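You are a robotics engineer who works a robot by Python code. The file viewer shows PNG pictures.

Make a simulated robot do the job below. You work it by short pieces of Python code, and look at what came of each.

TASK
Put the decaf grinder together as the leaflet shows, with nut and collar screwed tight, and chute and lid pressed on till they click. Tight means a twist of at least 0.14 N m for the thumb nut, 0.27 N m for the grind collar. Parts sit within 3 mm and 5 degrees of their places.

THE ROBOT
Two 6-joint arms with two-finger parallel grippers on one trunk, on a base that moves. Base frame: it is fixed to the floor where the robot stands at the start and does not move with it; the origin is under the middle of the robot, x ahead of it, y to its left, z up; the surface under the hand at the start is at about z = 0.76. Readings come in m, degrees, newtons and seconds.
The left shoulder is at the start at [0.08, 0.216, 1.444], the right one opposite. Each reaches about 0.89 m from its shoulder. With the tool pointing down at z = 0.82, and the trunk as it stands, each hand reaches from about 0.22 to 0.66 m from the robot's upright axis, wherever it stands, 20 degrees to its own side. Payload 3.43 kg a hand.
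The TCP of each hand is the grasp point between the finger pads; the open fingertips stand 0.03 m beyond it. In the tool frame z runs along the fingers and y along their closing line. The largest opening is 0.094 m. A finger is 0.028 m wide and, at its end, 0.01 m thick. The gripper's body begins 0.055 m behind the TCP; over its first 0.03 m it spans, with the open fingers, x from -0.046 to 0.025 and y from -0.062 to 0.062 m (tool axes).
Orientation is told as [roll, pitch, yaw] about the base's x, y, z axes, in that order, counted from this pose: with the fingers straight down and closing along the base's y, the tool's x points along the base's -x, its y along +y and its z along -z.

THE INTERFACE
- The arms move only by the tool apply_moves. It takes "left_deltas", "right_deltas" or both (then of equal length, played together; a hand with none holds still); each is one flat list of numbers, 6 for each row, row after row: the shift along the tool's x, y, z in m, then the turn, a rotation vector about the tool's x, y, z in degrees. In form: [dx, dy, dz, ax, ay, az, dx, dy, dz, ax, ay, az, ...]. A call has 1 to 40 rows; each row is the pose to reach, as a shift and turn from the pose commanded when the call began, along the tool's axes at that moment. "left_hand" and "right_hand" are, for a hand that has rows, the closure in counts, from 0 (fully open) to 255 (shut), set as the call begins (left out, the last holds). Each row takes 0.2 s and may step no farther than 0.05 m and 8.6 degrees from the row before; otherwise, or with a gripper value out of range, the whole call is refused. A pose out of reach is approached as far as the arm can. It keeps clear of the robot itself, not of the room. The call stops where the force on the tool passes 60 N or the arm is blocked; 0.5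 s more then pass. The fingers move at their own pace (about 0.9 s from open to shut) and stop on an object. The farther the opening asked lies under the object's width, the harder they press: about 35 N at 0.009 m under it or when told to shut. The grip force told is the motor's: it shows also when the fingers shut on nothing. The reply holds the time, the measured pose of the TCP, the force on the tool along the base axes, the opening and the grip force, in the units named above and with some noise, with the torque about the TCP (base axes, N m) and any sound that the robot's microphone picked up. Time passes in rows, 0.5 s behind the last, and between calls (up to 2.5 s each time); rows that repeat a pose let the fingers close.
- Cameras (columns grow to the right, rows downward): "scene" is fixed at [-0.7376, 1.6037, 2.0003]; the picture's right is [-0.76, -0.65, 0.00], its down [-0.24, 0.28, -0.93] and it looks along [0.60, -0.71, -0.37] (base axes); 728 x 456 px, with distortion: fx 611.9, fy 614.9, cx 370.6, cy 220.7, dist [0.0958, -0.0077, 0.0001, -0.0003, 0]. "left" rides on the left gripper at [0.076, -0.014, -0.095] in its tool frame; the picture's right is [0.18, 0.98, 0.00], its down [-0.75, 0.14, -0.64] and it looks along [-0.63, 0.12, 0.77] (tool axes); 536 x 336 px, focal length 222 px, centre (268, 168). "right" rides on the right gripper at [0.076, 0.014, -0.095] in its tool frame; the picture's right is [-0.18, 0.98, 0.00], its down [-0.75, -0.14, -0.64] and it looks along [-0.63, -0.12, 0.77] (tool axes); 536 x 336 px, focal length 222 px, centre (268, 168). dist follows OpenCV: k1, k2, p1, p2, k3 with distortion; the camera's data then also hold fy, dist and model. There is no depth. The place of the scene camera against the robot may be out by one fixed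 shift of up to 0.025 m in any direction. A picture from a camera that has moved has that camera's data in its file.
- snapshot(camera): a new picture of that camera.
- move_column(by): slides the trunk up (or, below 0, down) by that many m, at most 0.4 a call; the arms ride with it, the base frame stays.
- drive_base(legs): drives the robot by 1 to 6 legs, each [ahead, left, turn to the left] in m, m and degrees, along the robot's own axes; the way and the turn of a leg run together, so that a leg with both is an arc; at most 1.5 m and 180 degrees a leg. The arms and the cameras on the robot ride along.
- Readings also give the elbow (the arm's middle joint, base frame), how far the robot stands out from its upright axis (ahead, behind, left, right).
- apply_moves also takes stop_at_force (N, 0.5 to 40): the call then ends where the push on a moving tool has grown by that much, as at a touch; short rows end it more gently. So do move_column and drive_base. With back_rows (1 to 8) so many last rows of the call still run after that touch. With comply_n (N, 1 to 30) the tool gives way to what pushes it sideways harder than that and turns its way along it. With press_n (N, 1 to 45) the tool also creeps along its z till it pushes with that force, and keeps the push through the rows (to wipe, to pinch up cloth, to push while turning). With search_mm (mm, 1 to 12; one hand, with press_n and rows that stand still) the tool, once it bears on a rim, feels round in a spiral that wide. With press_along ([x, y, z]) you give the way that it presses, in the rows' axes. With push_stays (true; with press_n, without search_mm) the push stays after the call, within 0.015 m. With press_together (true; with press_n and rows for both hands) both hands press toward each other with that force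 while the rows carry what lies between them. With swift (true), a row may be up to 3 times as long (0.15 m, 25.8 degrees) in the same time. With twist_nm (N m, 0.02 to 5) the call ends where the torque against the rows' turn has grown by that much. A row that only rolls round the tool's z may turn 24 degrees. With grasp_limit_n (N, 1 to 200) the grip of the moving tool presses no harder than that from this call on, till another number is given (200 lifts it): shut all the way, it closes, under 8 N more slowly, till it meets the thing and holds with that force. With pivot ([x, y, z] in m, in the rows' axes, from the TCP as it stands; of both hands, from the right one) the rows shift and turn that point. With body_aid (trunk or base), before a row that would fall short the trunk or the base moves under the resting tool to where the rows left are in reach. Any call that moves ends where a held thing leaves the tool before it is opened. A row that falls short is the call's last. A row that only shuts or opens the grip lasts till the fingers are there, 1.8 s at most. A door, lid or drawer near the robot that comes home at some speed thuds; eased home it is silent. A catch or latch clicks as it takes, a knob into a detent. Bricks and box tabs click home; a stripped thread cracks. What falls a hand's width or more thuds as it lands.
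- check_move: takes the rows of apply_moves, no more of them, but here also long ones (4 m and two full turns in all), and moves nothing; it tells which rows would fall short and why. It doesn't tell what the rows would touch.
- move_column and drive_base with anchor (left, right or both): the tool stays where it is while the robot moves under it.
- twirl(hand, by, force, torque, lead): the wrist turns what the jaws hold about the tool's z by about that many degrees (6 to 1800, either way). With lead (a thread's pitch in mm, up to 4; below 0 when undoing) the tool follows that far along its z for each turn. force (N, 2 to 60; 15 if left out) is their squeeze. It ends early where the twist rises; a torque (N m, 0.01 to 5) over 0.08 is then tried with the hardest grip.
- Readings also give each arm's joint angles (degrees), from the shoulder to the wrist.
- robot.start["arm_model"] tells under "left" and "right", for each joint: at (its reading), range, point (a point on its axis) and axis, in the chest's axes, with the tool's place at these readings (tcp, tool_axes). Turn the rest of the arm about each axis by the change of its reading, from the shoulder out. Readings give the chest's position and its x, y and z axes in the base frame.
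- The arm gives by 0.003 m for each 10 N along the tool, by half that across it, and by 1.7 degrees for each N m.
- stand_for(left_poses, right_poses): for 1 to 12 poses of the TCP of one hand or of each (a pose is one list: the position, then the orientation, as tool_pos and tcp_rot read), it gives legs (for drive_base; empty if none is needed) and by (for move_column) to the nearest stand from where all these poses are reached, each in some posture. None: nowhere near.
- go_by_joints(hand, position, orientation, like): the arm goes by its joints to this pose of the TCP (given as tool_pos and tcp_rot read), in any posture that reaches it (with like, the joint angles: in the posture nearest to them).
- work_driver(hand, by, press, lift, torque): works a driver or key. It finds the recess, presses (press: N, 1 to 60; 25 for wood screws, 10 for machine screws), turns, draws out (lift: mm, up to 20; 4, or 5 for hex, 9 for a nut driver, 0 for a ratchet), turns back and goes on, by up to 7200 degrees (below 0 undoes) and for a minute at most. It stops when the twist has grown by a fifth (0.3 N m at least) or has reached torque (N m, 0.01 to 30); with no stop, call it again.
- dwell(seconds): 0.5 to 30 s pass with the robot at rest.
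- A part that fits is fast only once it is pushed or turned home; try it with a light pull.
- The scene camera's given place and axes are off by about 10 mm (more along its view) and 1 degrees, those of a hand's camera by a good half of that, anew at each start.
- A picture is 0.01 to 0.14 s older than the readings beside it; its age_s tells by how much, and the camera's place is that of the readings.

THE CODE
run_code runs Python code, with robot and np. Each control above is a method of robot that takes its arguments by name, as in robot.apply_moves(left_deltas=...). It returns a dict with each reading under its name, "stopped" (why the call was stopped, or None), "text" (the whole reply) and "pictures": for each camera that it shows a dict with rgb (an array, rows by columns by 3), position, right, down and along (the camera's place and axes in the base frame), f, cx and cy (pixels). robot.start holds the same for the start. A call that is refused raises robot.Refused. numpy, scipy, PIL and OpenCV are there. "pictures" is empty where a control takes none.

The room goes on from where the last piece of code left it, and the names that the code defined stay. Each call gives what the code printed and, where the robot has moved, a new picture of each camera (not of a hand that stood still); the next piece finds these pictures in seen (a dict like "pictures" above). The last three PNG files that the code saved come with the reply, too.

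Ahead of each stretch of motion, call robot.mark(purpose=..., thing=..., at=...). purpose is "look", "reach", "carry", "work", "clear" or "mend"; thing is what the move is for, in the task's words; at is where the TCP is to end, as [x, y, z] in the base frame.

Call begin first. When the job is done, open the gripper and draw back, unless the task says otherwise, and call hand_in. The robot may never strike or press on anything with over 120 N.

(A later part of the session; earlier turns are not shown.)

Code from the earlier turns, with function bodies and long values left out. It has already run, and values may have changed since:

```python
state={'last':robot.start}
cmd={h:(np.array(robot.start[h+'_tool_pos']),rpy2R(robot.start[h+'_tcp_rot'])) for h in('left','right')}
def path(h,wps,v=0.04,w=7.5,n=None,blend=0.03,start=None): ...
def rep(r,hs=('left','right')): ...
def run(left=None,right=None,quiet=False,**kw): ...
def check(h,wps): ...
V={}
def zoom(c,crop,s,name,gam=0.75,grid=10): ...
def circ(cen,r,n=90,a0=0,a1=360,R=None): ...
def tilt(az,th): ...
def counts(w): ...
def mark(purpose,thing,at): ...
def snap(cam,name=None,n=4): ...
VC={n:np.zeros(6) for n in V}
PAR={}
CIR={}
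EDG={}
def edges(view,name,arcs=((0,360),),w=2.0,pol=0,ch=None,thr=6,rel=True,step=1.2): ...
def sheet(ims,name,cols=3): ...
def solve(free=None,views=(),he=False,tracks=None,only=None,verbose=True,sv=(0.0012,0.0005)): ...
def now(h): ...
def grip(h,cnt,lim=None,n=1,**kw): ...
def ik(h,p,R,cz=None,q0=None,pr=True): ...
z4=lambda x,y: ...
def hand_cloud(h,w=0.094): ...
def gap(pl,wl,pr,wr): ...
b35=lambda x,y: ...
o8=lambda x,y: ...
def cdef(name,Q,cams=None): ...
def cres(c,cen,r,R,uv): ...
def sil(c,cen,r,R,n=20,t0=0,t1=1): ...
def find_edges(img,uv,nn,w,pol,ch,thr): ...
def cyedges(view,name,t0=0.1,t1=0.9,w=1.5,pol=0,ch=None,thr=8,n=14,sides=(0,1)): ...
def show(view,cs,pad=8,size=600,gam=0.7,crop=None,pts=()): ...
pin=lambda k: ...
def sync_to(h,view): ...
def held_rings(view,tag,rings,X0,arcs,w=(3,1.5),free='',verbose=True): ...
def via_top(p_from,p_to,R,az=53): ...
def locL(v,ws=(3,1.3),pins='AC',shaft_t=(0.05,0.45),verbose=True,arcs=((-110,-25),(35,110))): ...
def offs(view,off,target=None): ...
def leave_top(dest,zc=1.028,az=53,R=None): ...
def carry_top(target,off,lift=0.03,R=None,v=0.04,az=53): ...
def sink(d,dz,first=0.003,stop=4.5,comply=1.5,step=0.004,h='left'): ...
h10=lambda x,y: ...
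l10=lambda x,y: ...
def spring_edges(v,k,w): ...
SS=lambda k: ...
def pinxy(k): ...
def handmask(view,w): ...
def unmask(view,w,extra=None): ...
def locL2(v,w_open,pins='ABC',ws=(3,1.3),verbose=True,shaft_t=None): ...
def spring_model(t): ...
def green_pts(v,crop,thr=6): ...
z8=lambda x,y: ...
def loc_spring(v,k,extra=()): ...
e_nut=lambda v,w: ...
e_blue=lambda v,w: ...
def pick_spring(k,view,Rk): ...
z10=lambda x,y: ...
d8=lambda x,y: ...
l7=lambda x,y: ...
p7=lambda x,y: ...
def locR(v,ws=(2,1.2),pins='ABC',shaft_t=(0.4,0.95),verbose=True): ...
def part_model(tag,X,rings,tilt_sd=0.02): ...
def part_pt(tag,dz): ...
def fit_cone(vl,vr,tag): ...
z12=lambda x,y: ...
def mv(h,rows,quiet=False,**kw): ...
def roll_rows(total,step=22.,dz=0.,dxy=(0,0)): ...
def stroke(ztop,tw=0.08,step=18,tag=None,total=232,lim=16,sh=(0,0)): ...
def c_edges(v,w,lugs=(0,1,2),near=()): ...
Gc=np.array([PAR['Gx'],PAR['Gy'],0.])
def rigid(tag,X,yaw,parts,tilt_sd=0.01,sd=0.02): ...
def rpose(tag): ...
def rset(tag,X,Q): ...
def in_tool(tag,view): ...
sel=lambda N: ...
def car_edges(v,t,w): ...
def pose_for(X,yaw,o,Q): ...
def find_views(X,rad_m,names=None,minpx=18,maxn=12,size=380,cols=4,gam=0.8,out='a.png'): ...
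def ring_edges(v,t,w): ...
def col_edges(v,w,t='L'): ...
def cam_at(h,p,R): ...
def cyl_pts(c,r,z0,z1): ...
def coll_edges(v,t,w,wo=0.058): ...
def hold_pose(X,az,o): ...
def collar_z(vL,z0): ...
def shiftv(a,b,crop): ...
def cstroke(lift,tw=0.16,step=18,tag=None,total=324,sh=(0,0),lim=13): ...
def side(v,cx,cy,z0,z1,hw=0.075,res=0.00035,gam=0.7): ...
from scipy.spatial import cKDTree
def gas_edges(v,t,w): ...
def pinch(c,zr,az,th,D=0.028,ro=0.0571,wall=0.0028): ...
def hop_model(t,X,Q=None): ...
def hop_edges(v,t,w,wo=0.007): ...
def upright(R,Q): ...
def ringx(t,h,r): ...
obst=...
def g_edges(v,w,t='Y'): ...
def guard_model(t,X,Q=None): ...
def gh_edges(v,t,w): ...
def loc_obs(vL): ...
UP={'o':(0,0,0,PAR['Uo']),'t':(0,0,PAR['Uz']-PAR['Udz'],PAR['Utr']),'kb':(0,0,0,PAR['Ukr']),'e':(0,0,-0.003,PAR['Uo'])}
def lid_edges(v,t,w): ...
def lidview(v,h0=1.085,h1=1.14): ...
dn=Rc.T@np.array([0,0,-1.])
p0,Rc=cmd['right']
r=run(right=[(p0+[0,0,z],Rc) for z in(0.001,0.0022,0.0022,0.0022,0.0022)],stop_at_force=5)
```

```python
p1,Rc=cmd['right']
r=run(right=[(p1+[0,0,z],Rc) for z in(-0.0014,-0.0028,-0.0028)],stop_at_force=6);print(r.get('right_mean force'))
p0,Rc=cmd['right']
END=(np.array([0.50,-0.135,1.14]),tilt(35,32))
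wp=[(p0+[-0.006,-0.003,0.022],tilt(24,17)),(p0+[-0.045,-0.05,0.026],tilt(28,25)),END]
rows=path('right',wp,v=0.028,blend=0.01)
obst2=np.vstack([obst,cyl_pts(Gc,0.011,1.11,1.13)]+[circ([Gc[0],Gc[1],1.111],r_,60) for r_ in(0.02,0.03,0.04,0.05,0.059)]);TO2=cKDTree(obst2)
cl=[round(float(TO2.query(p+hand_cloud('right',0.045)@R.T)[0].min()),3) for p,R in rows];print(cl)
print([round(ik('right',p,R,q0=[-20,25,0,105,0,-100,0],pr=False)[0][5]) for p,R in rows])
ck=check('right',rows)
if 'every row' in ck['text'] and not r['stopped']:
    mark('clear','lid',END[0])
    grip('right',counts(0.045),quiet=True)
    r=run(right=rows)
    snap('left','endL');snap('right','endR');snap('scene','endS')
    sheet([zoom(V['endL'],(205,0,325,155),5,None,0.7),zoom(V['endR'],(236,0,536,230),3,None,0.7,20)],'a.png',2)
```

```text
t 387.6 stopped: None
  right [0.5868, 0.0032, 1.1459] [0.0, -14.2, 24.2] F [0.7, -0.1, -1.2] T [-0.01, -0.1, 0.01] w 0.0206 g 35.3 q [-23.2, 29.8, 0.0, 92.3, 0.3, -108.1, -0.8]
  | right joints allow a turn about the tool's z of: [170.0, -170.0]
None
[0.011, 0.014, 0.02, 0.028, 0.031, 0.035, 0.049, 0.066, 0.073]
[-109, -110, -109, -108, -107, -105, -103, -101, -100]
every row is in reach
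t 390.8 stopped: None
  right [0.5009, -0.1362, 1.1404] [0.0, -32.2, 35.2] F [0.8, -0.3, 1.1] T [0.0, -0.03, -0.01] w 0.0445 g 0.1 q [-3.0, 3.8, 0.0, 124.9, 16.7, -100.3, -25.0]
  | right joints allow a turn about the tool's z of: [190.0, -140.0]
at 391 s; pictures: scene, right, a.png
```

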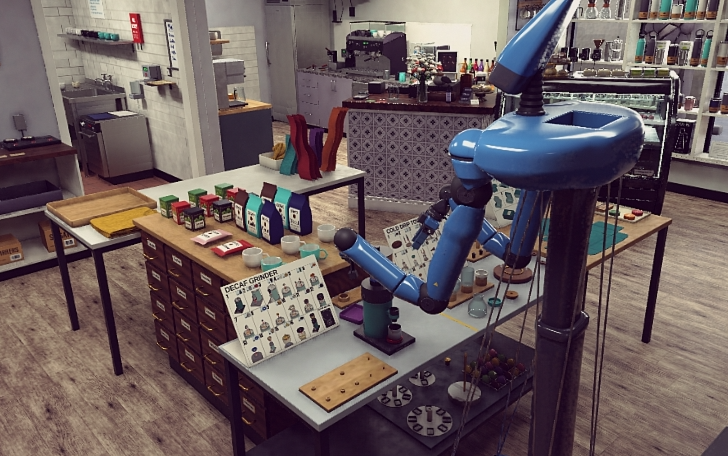

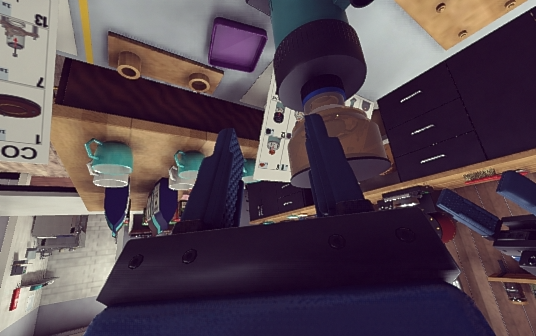

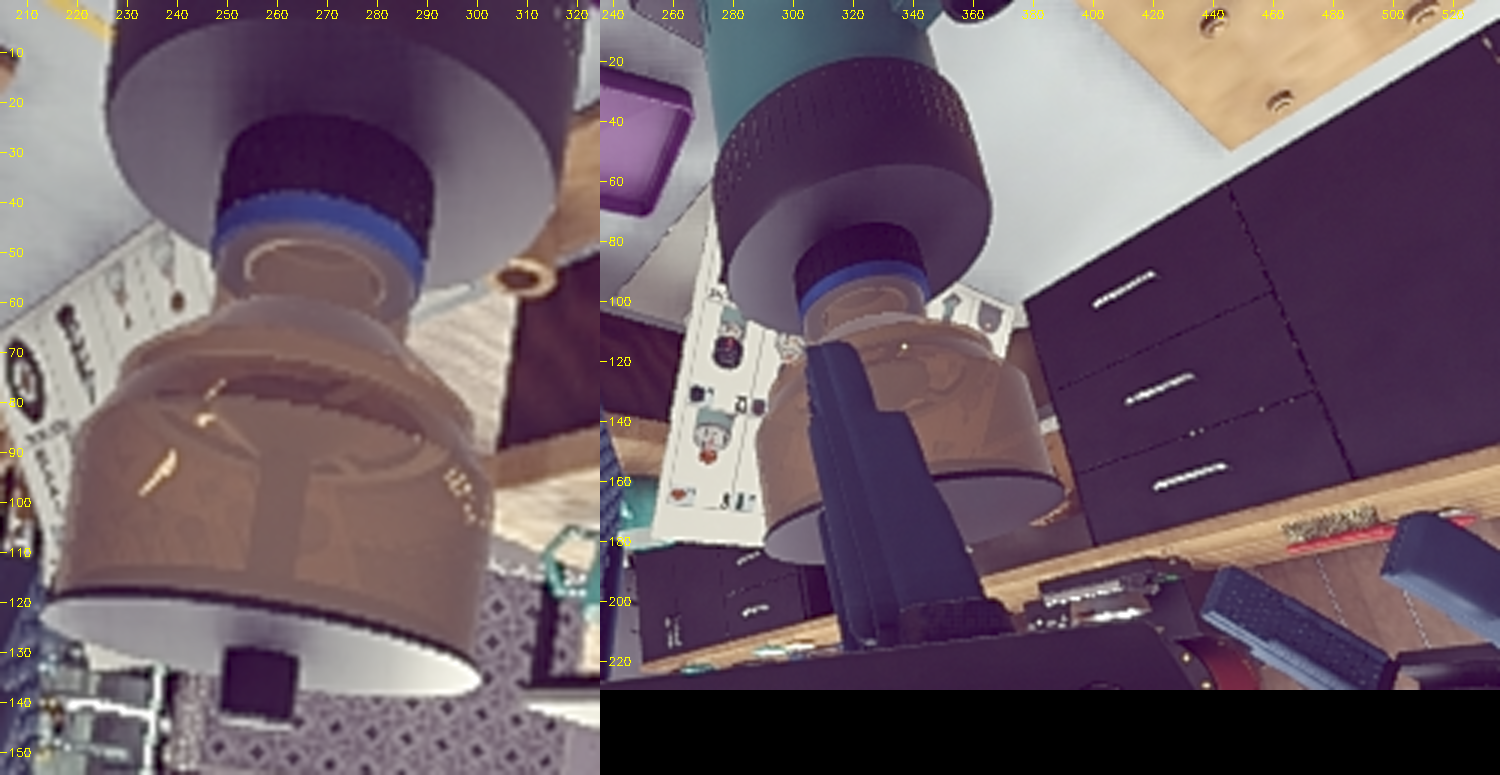

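```python
print('vs pressed-home picture: lid',shiftv('li_0L','endL',(280,118,303,145)),'bowl',shiftv('li_0L','endL',(218,60,300,105)),'collar',shiftv('li_0L','endL',(225,5,320,38)))
vL='endL';loc_obs(vL)
NU=rigid('X3',Gc+[0,0,1.111],0,UP,0.02,sd=0.003);CIR['cy_X3']=('X3x,X3y,X3z+0.003,0.0109,X3z+0.017',)
for w in(2,1.2):
    edges(vL,'X3_o',[(-80,80)],w,-1,thr=10);E1_=EDG[(vL,'X3_o')];edges(vL,'X3_o',[(80,150),(-150,-95)],w,0,thr=10);EDG[(vL,'X3_o')]=np.vstack([E1_,EDG[(vL,'X3_o')]]);cyedges(vL,'cy_X3',0.1,0.9,w,1,thr=10,n=6)
    edges('endR','X3_o',[(10,130),(-130,-80)],w,0,thr=8);edges('endR','F_s',[(-130,130)],w,0,thr=6);edges('endR','F_b',[(-70,70)],w,0,thr=8)
    solve(['X3'+k for k in'xyzab'],views=['endR'],verbose=w<1.5,sv=(0.0012,0.0012))
print('lid centre - axis mm',(rpose('X3')[0]-Gc)*1e3,'tilt deg',np.degrees([PAR['X3a'],PAR['X3b']]))
sheet([zoom(V[v],(200,200,560,430),3,None,0.9,0) for v in('scene0','endS')],'a.png',1)
sheet([zoom(V[v],(345,280,425,365),8,None,0.8,0) for v in('scene5','endS')],'b.png',2)
```

```text
vs pressed-home picture: lid [-0.0403  0.0992] bowl [0.038  0.0921] collar [ 0.4552 -0.0001]

rms px: endL/E3_o:0.54
 vc endL [-0.46 -0.15  0.46  1.09  0.93 -0.42]
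X3x=591.6(0.1)  X3y=5.2(0.2)  X3z=1111.9(0.1)  X3a=-2.1(2.0)  X3b=1.2(2.2)
rms px: 
 vc endR [-0.96  0.9   0.05 -0.49 -0.26 -0.47]
lid centre - axis mm [   0.5345   -0.8356 1111.9357] tilt deg [-0.1224  0.0708]
at 391 s; pictures: a.png, b.png
```

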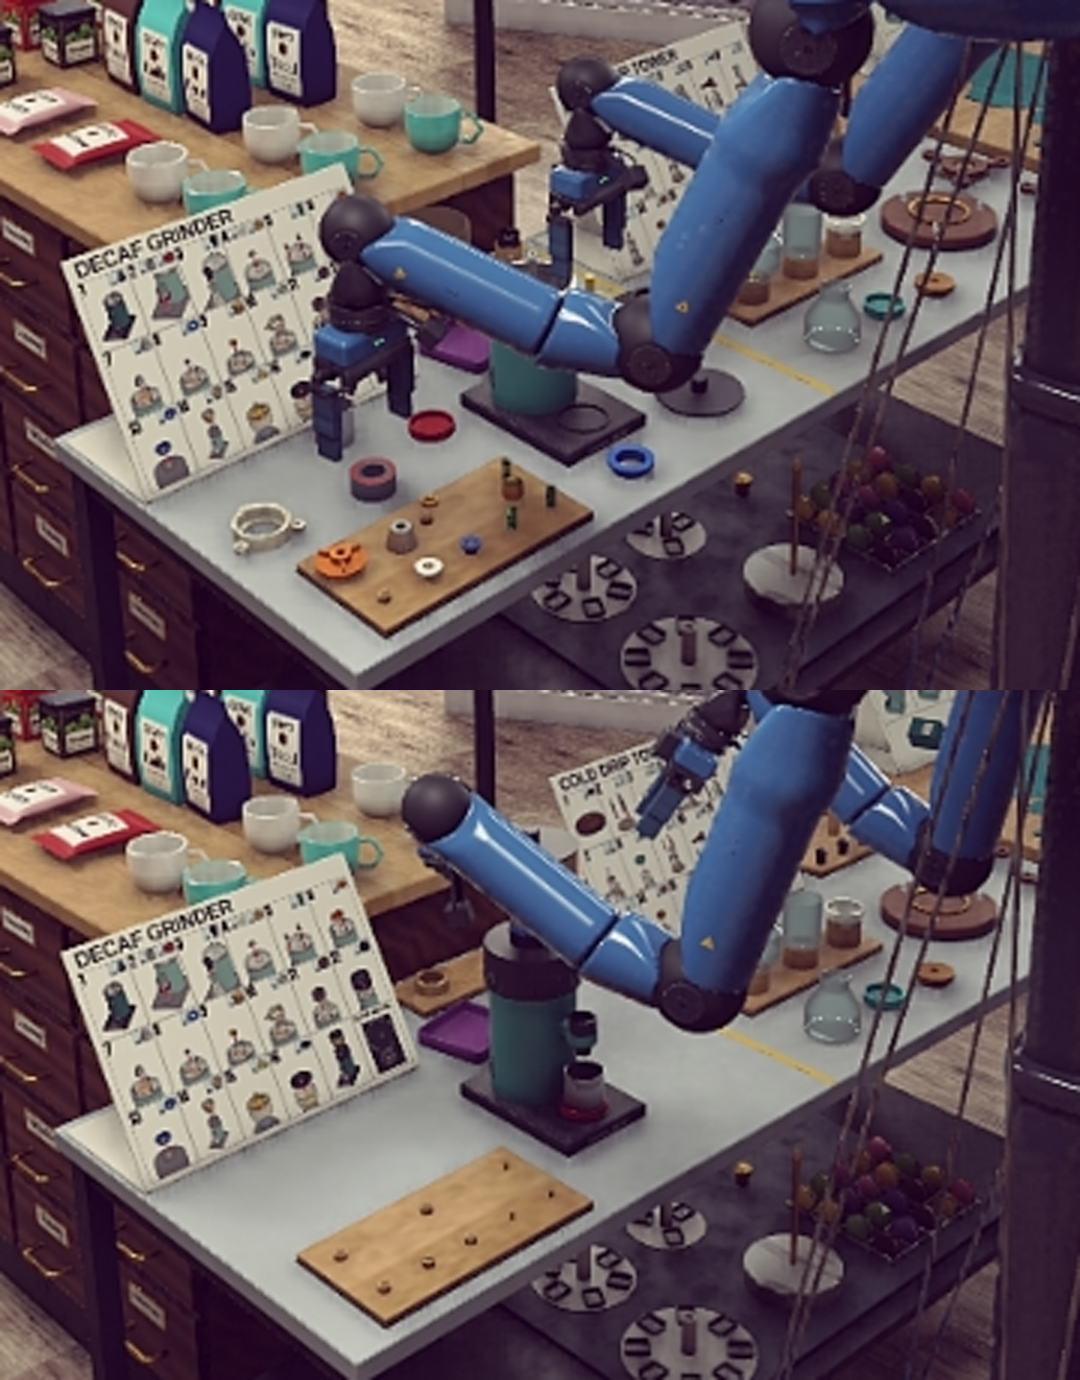

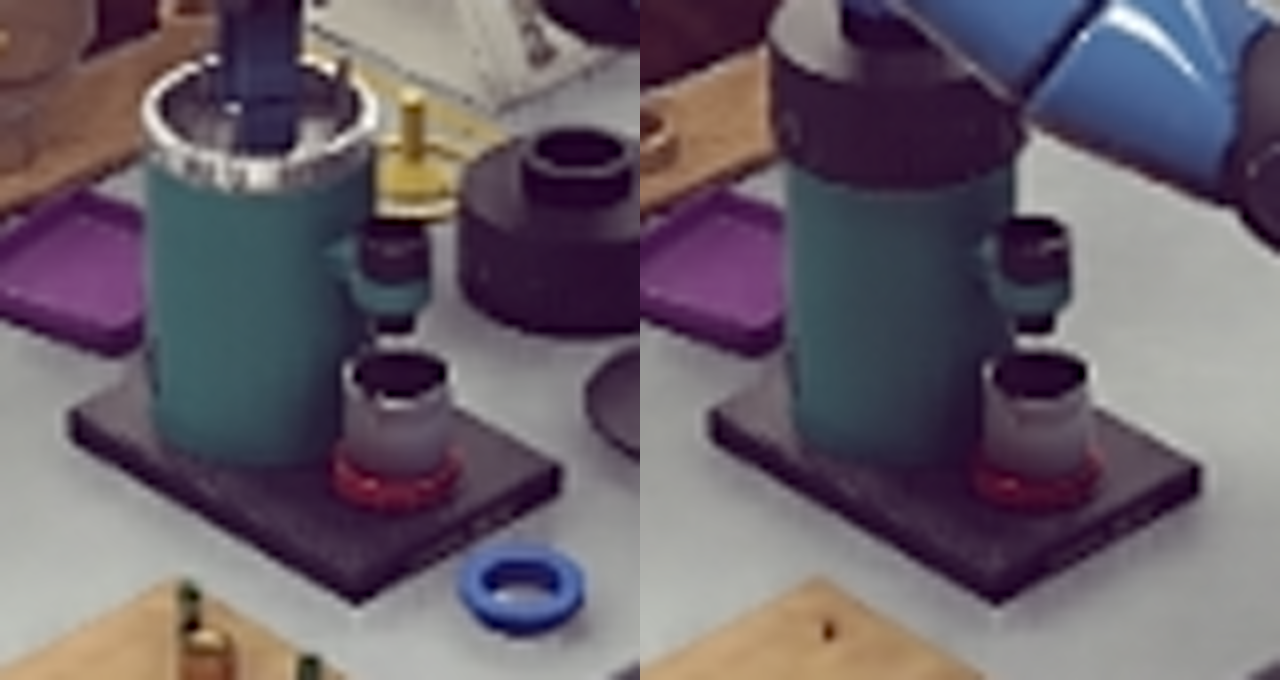

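Request:
hand_in()

```text
Handed in.
```

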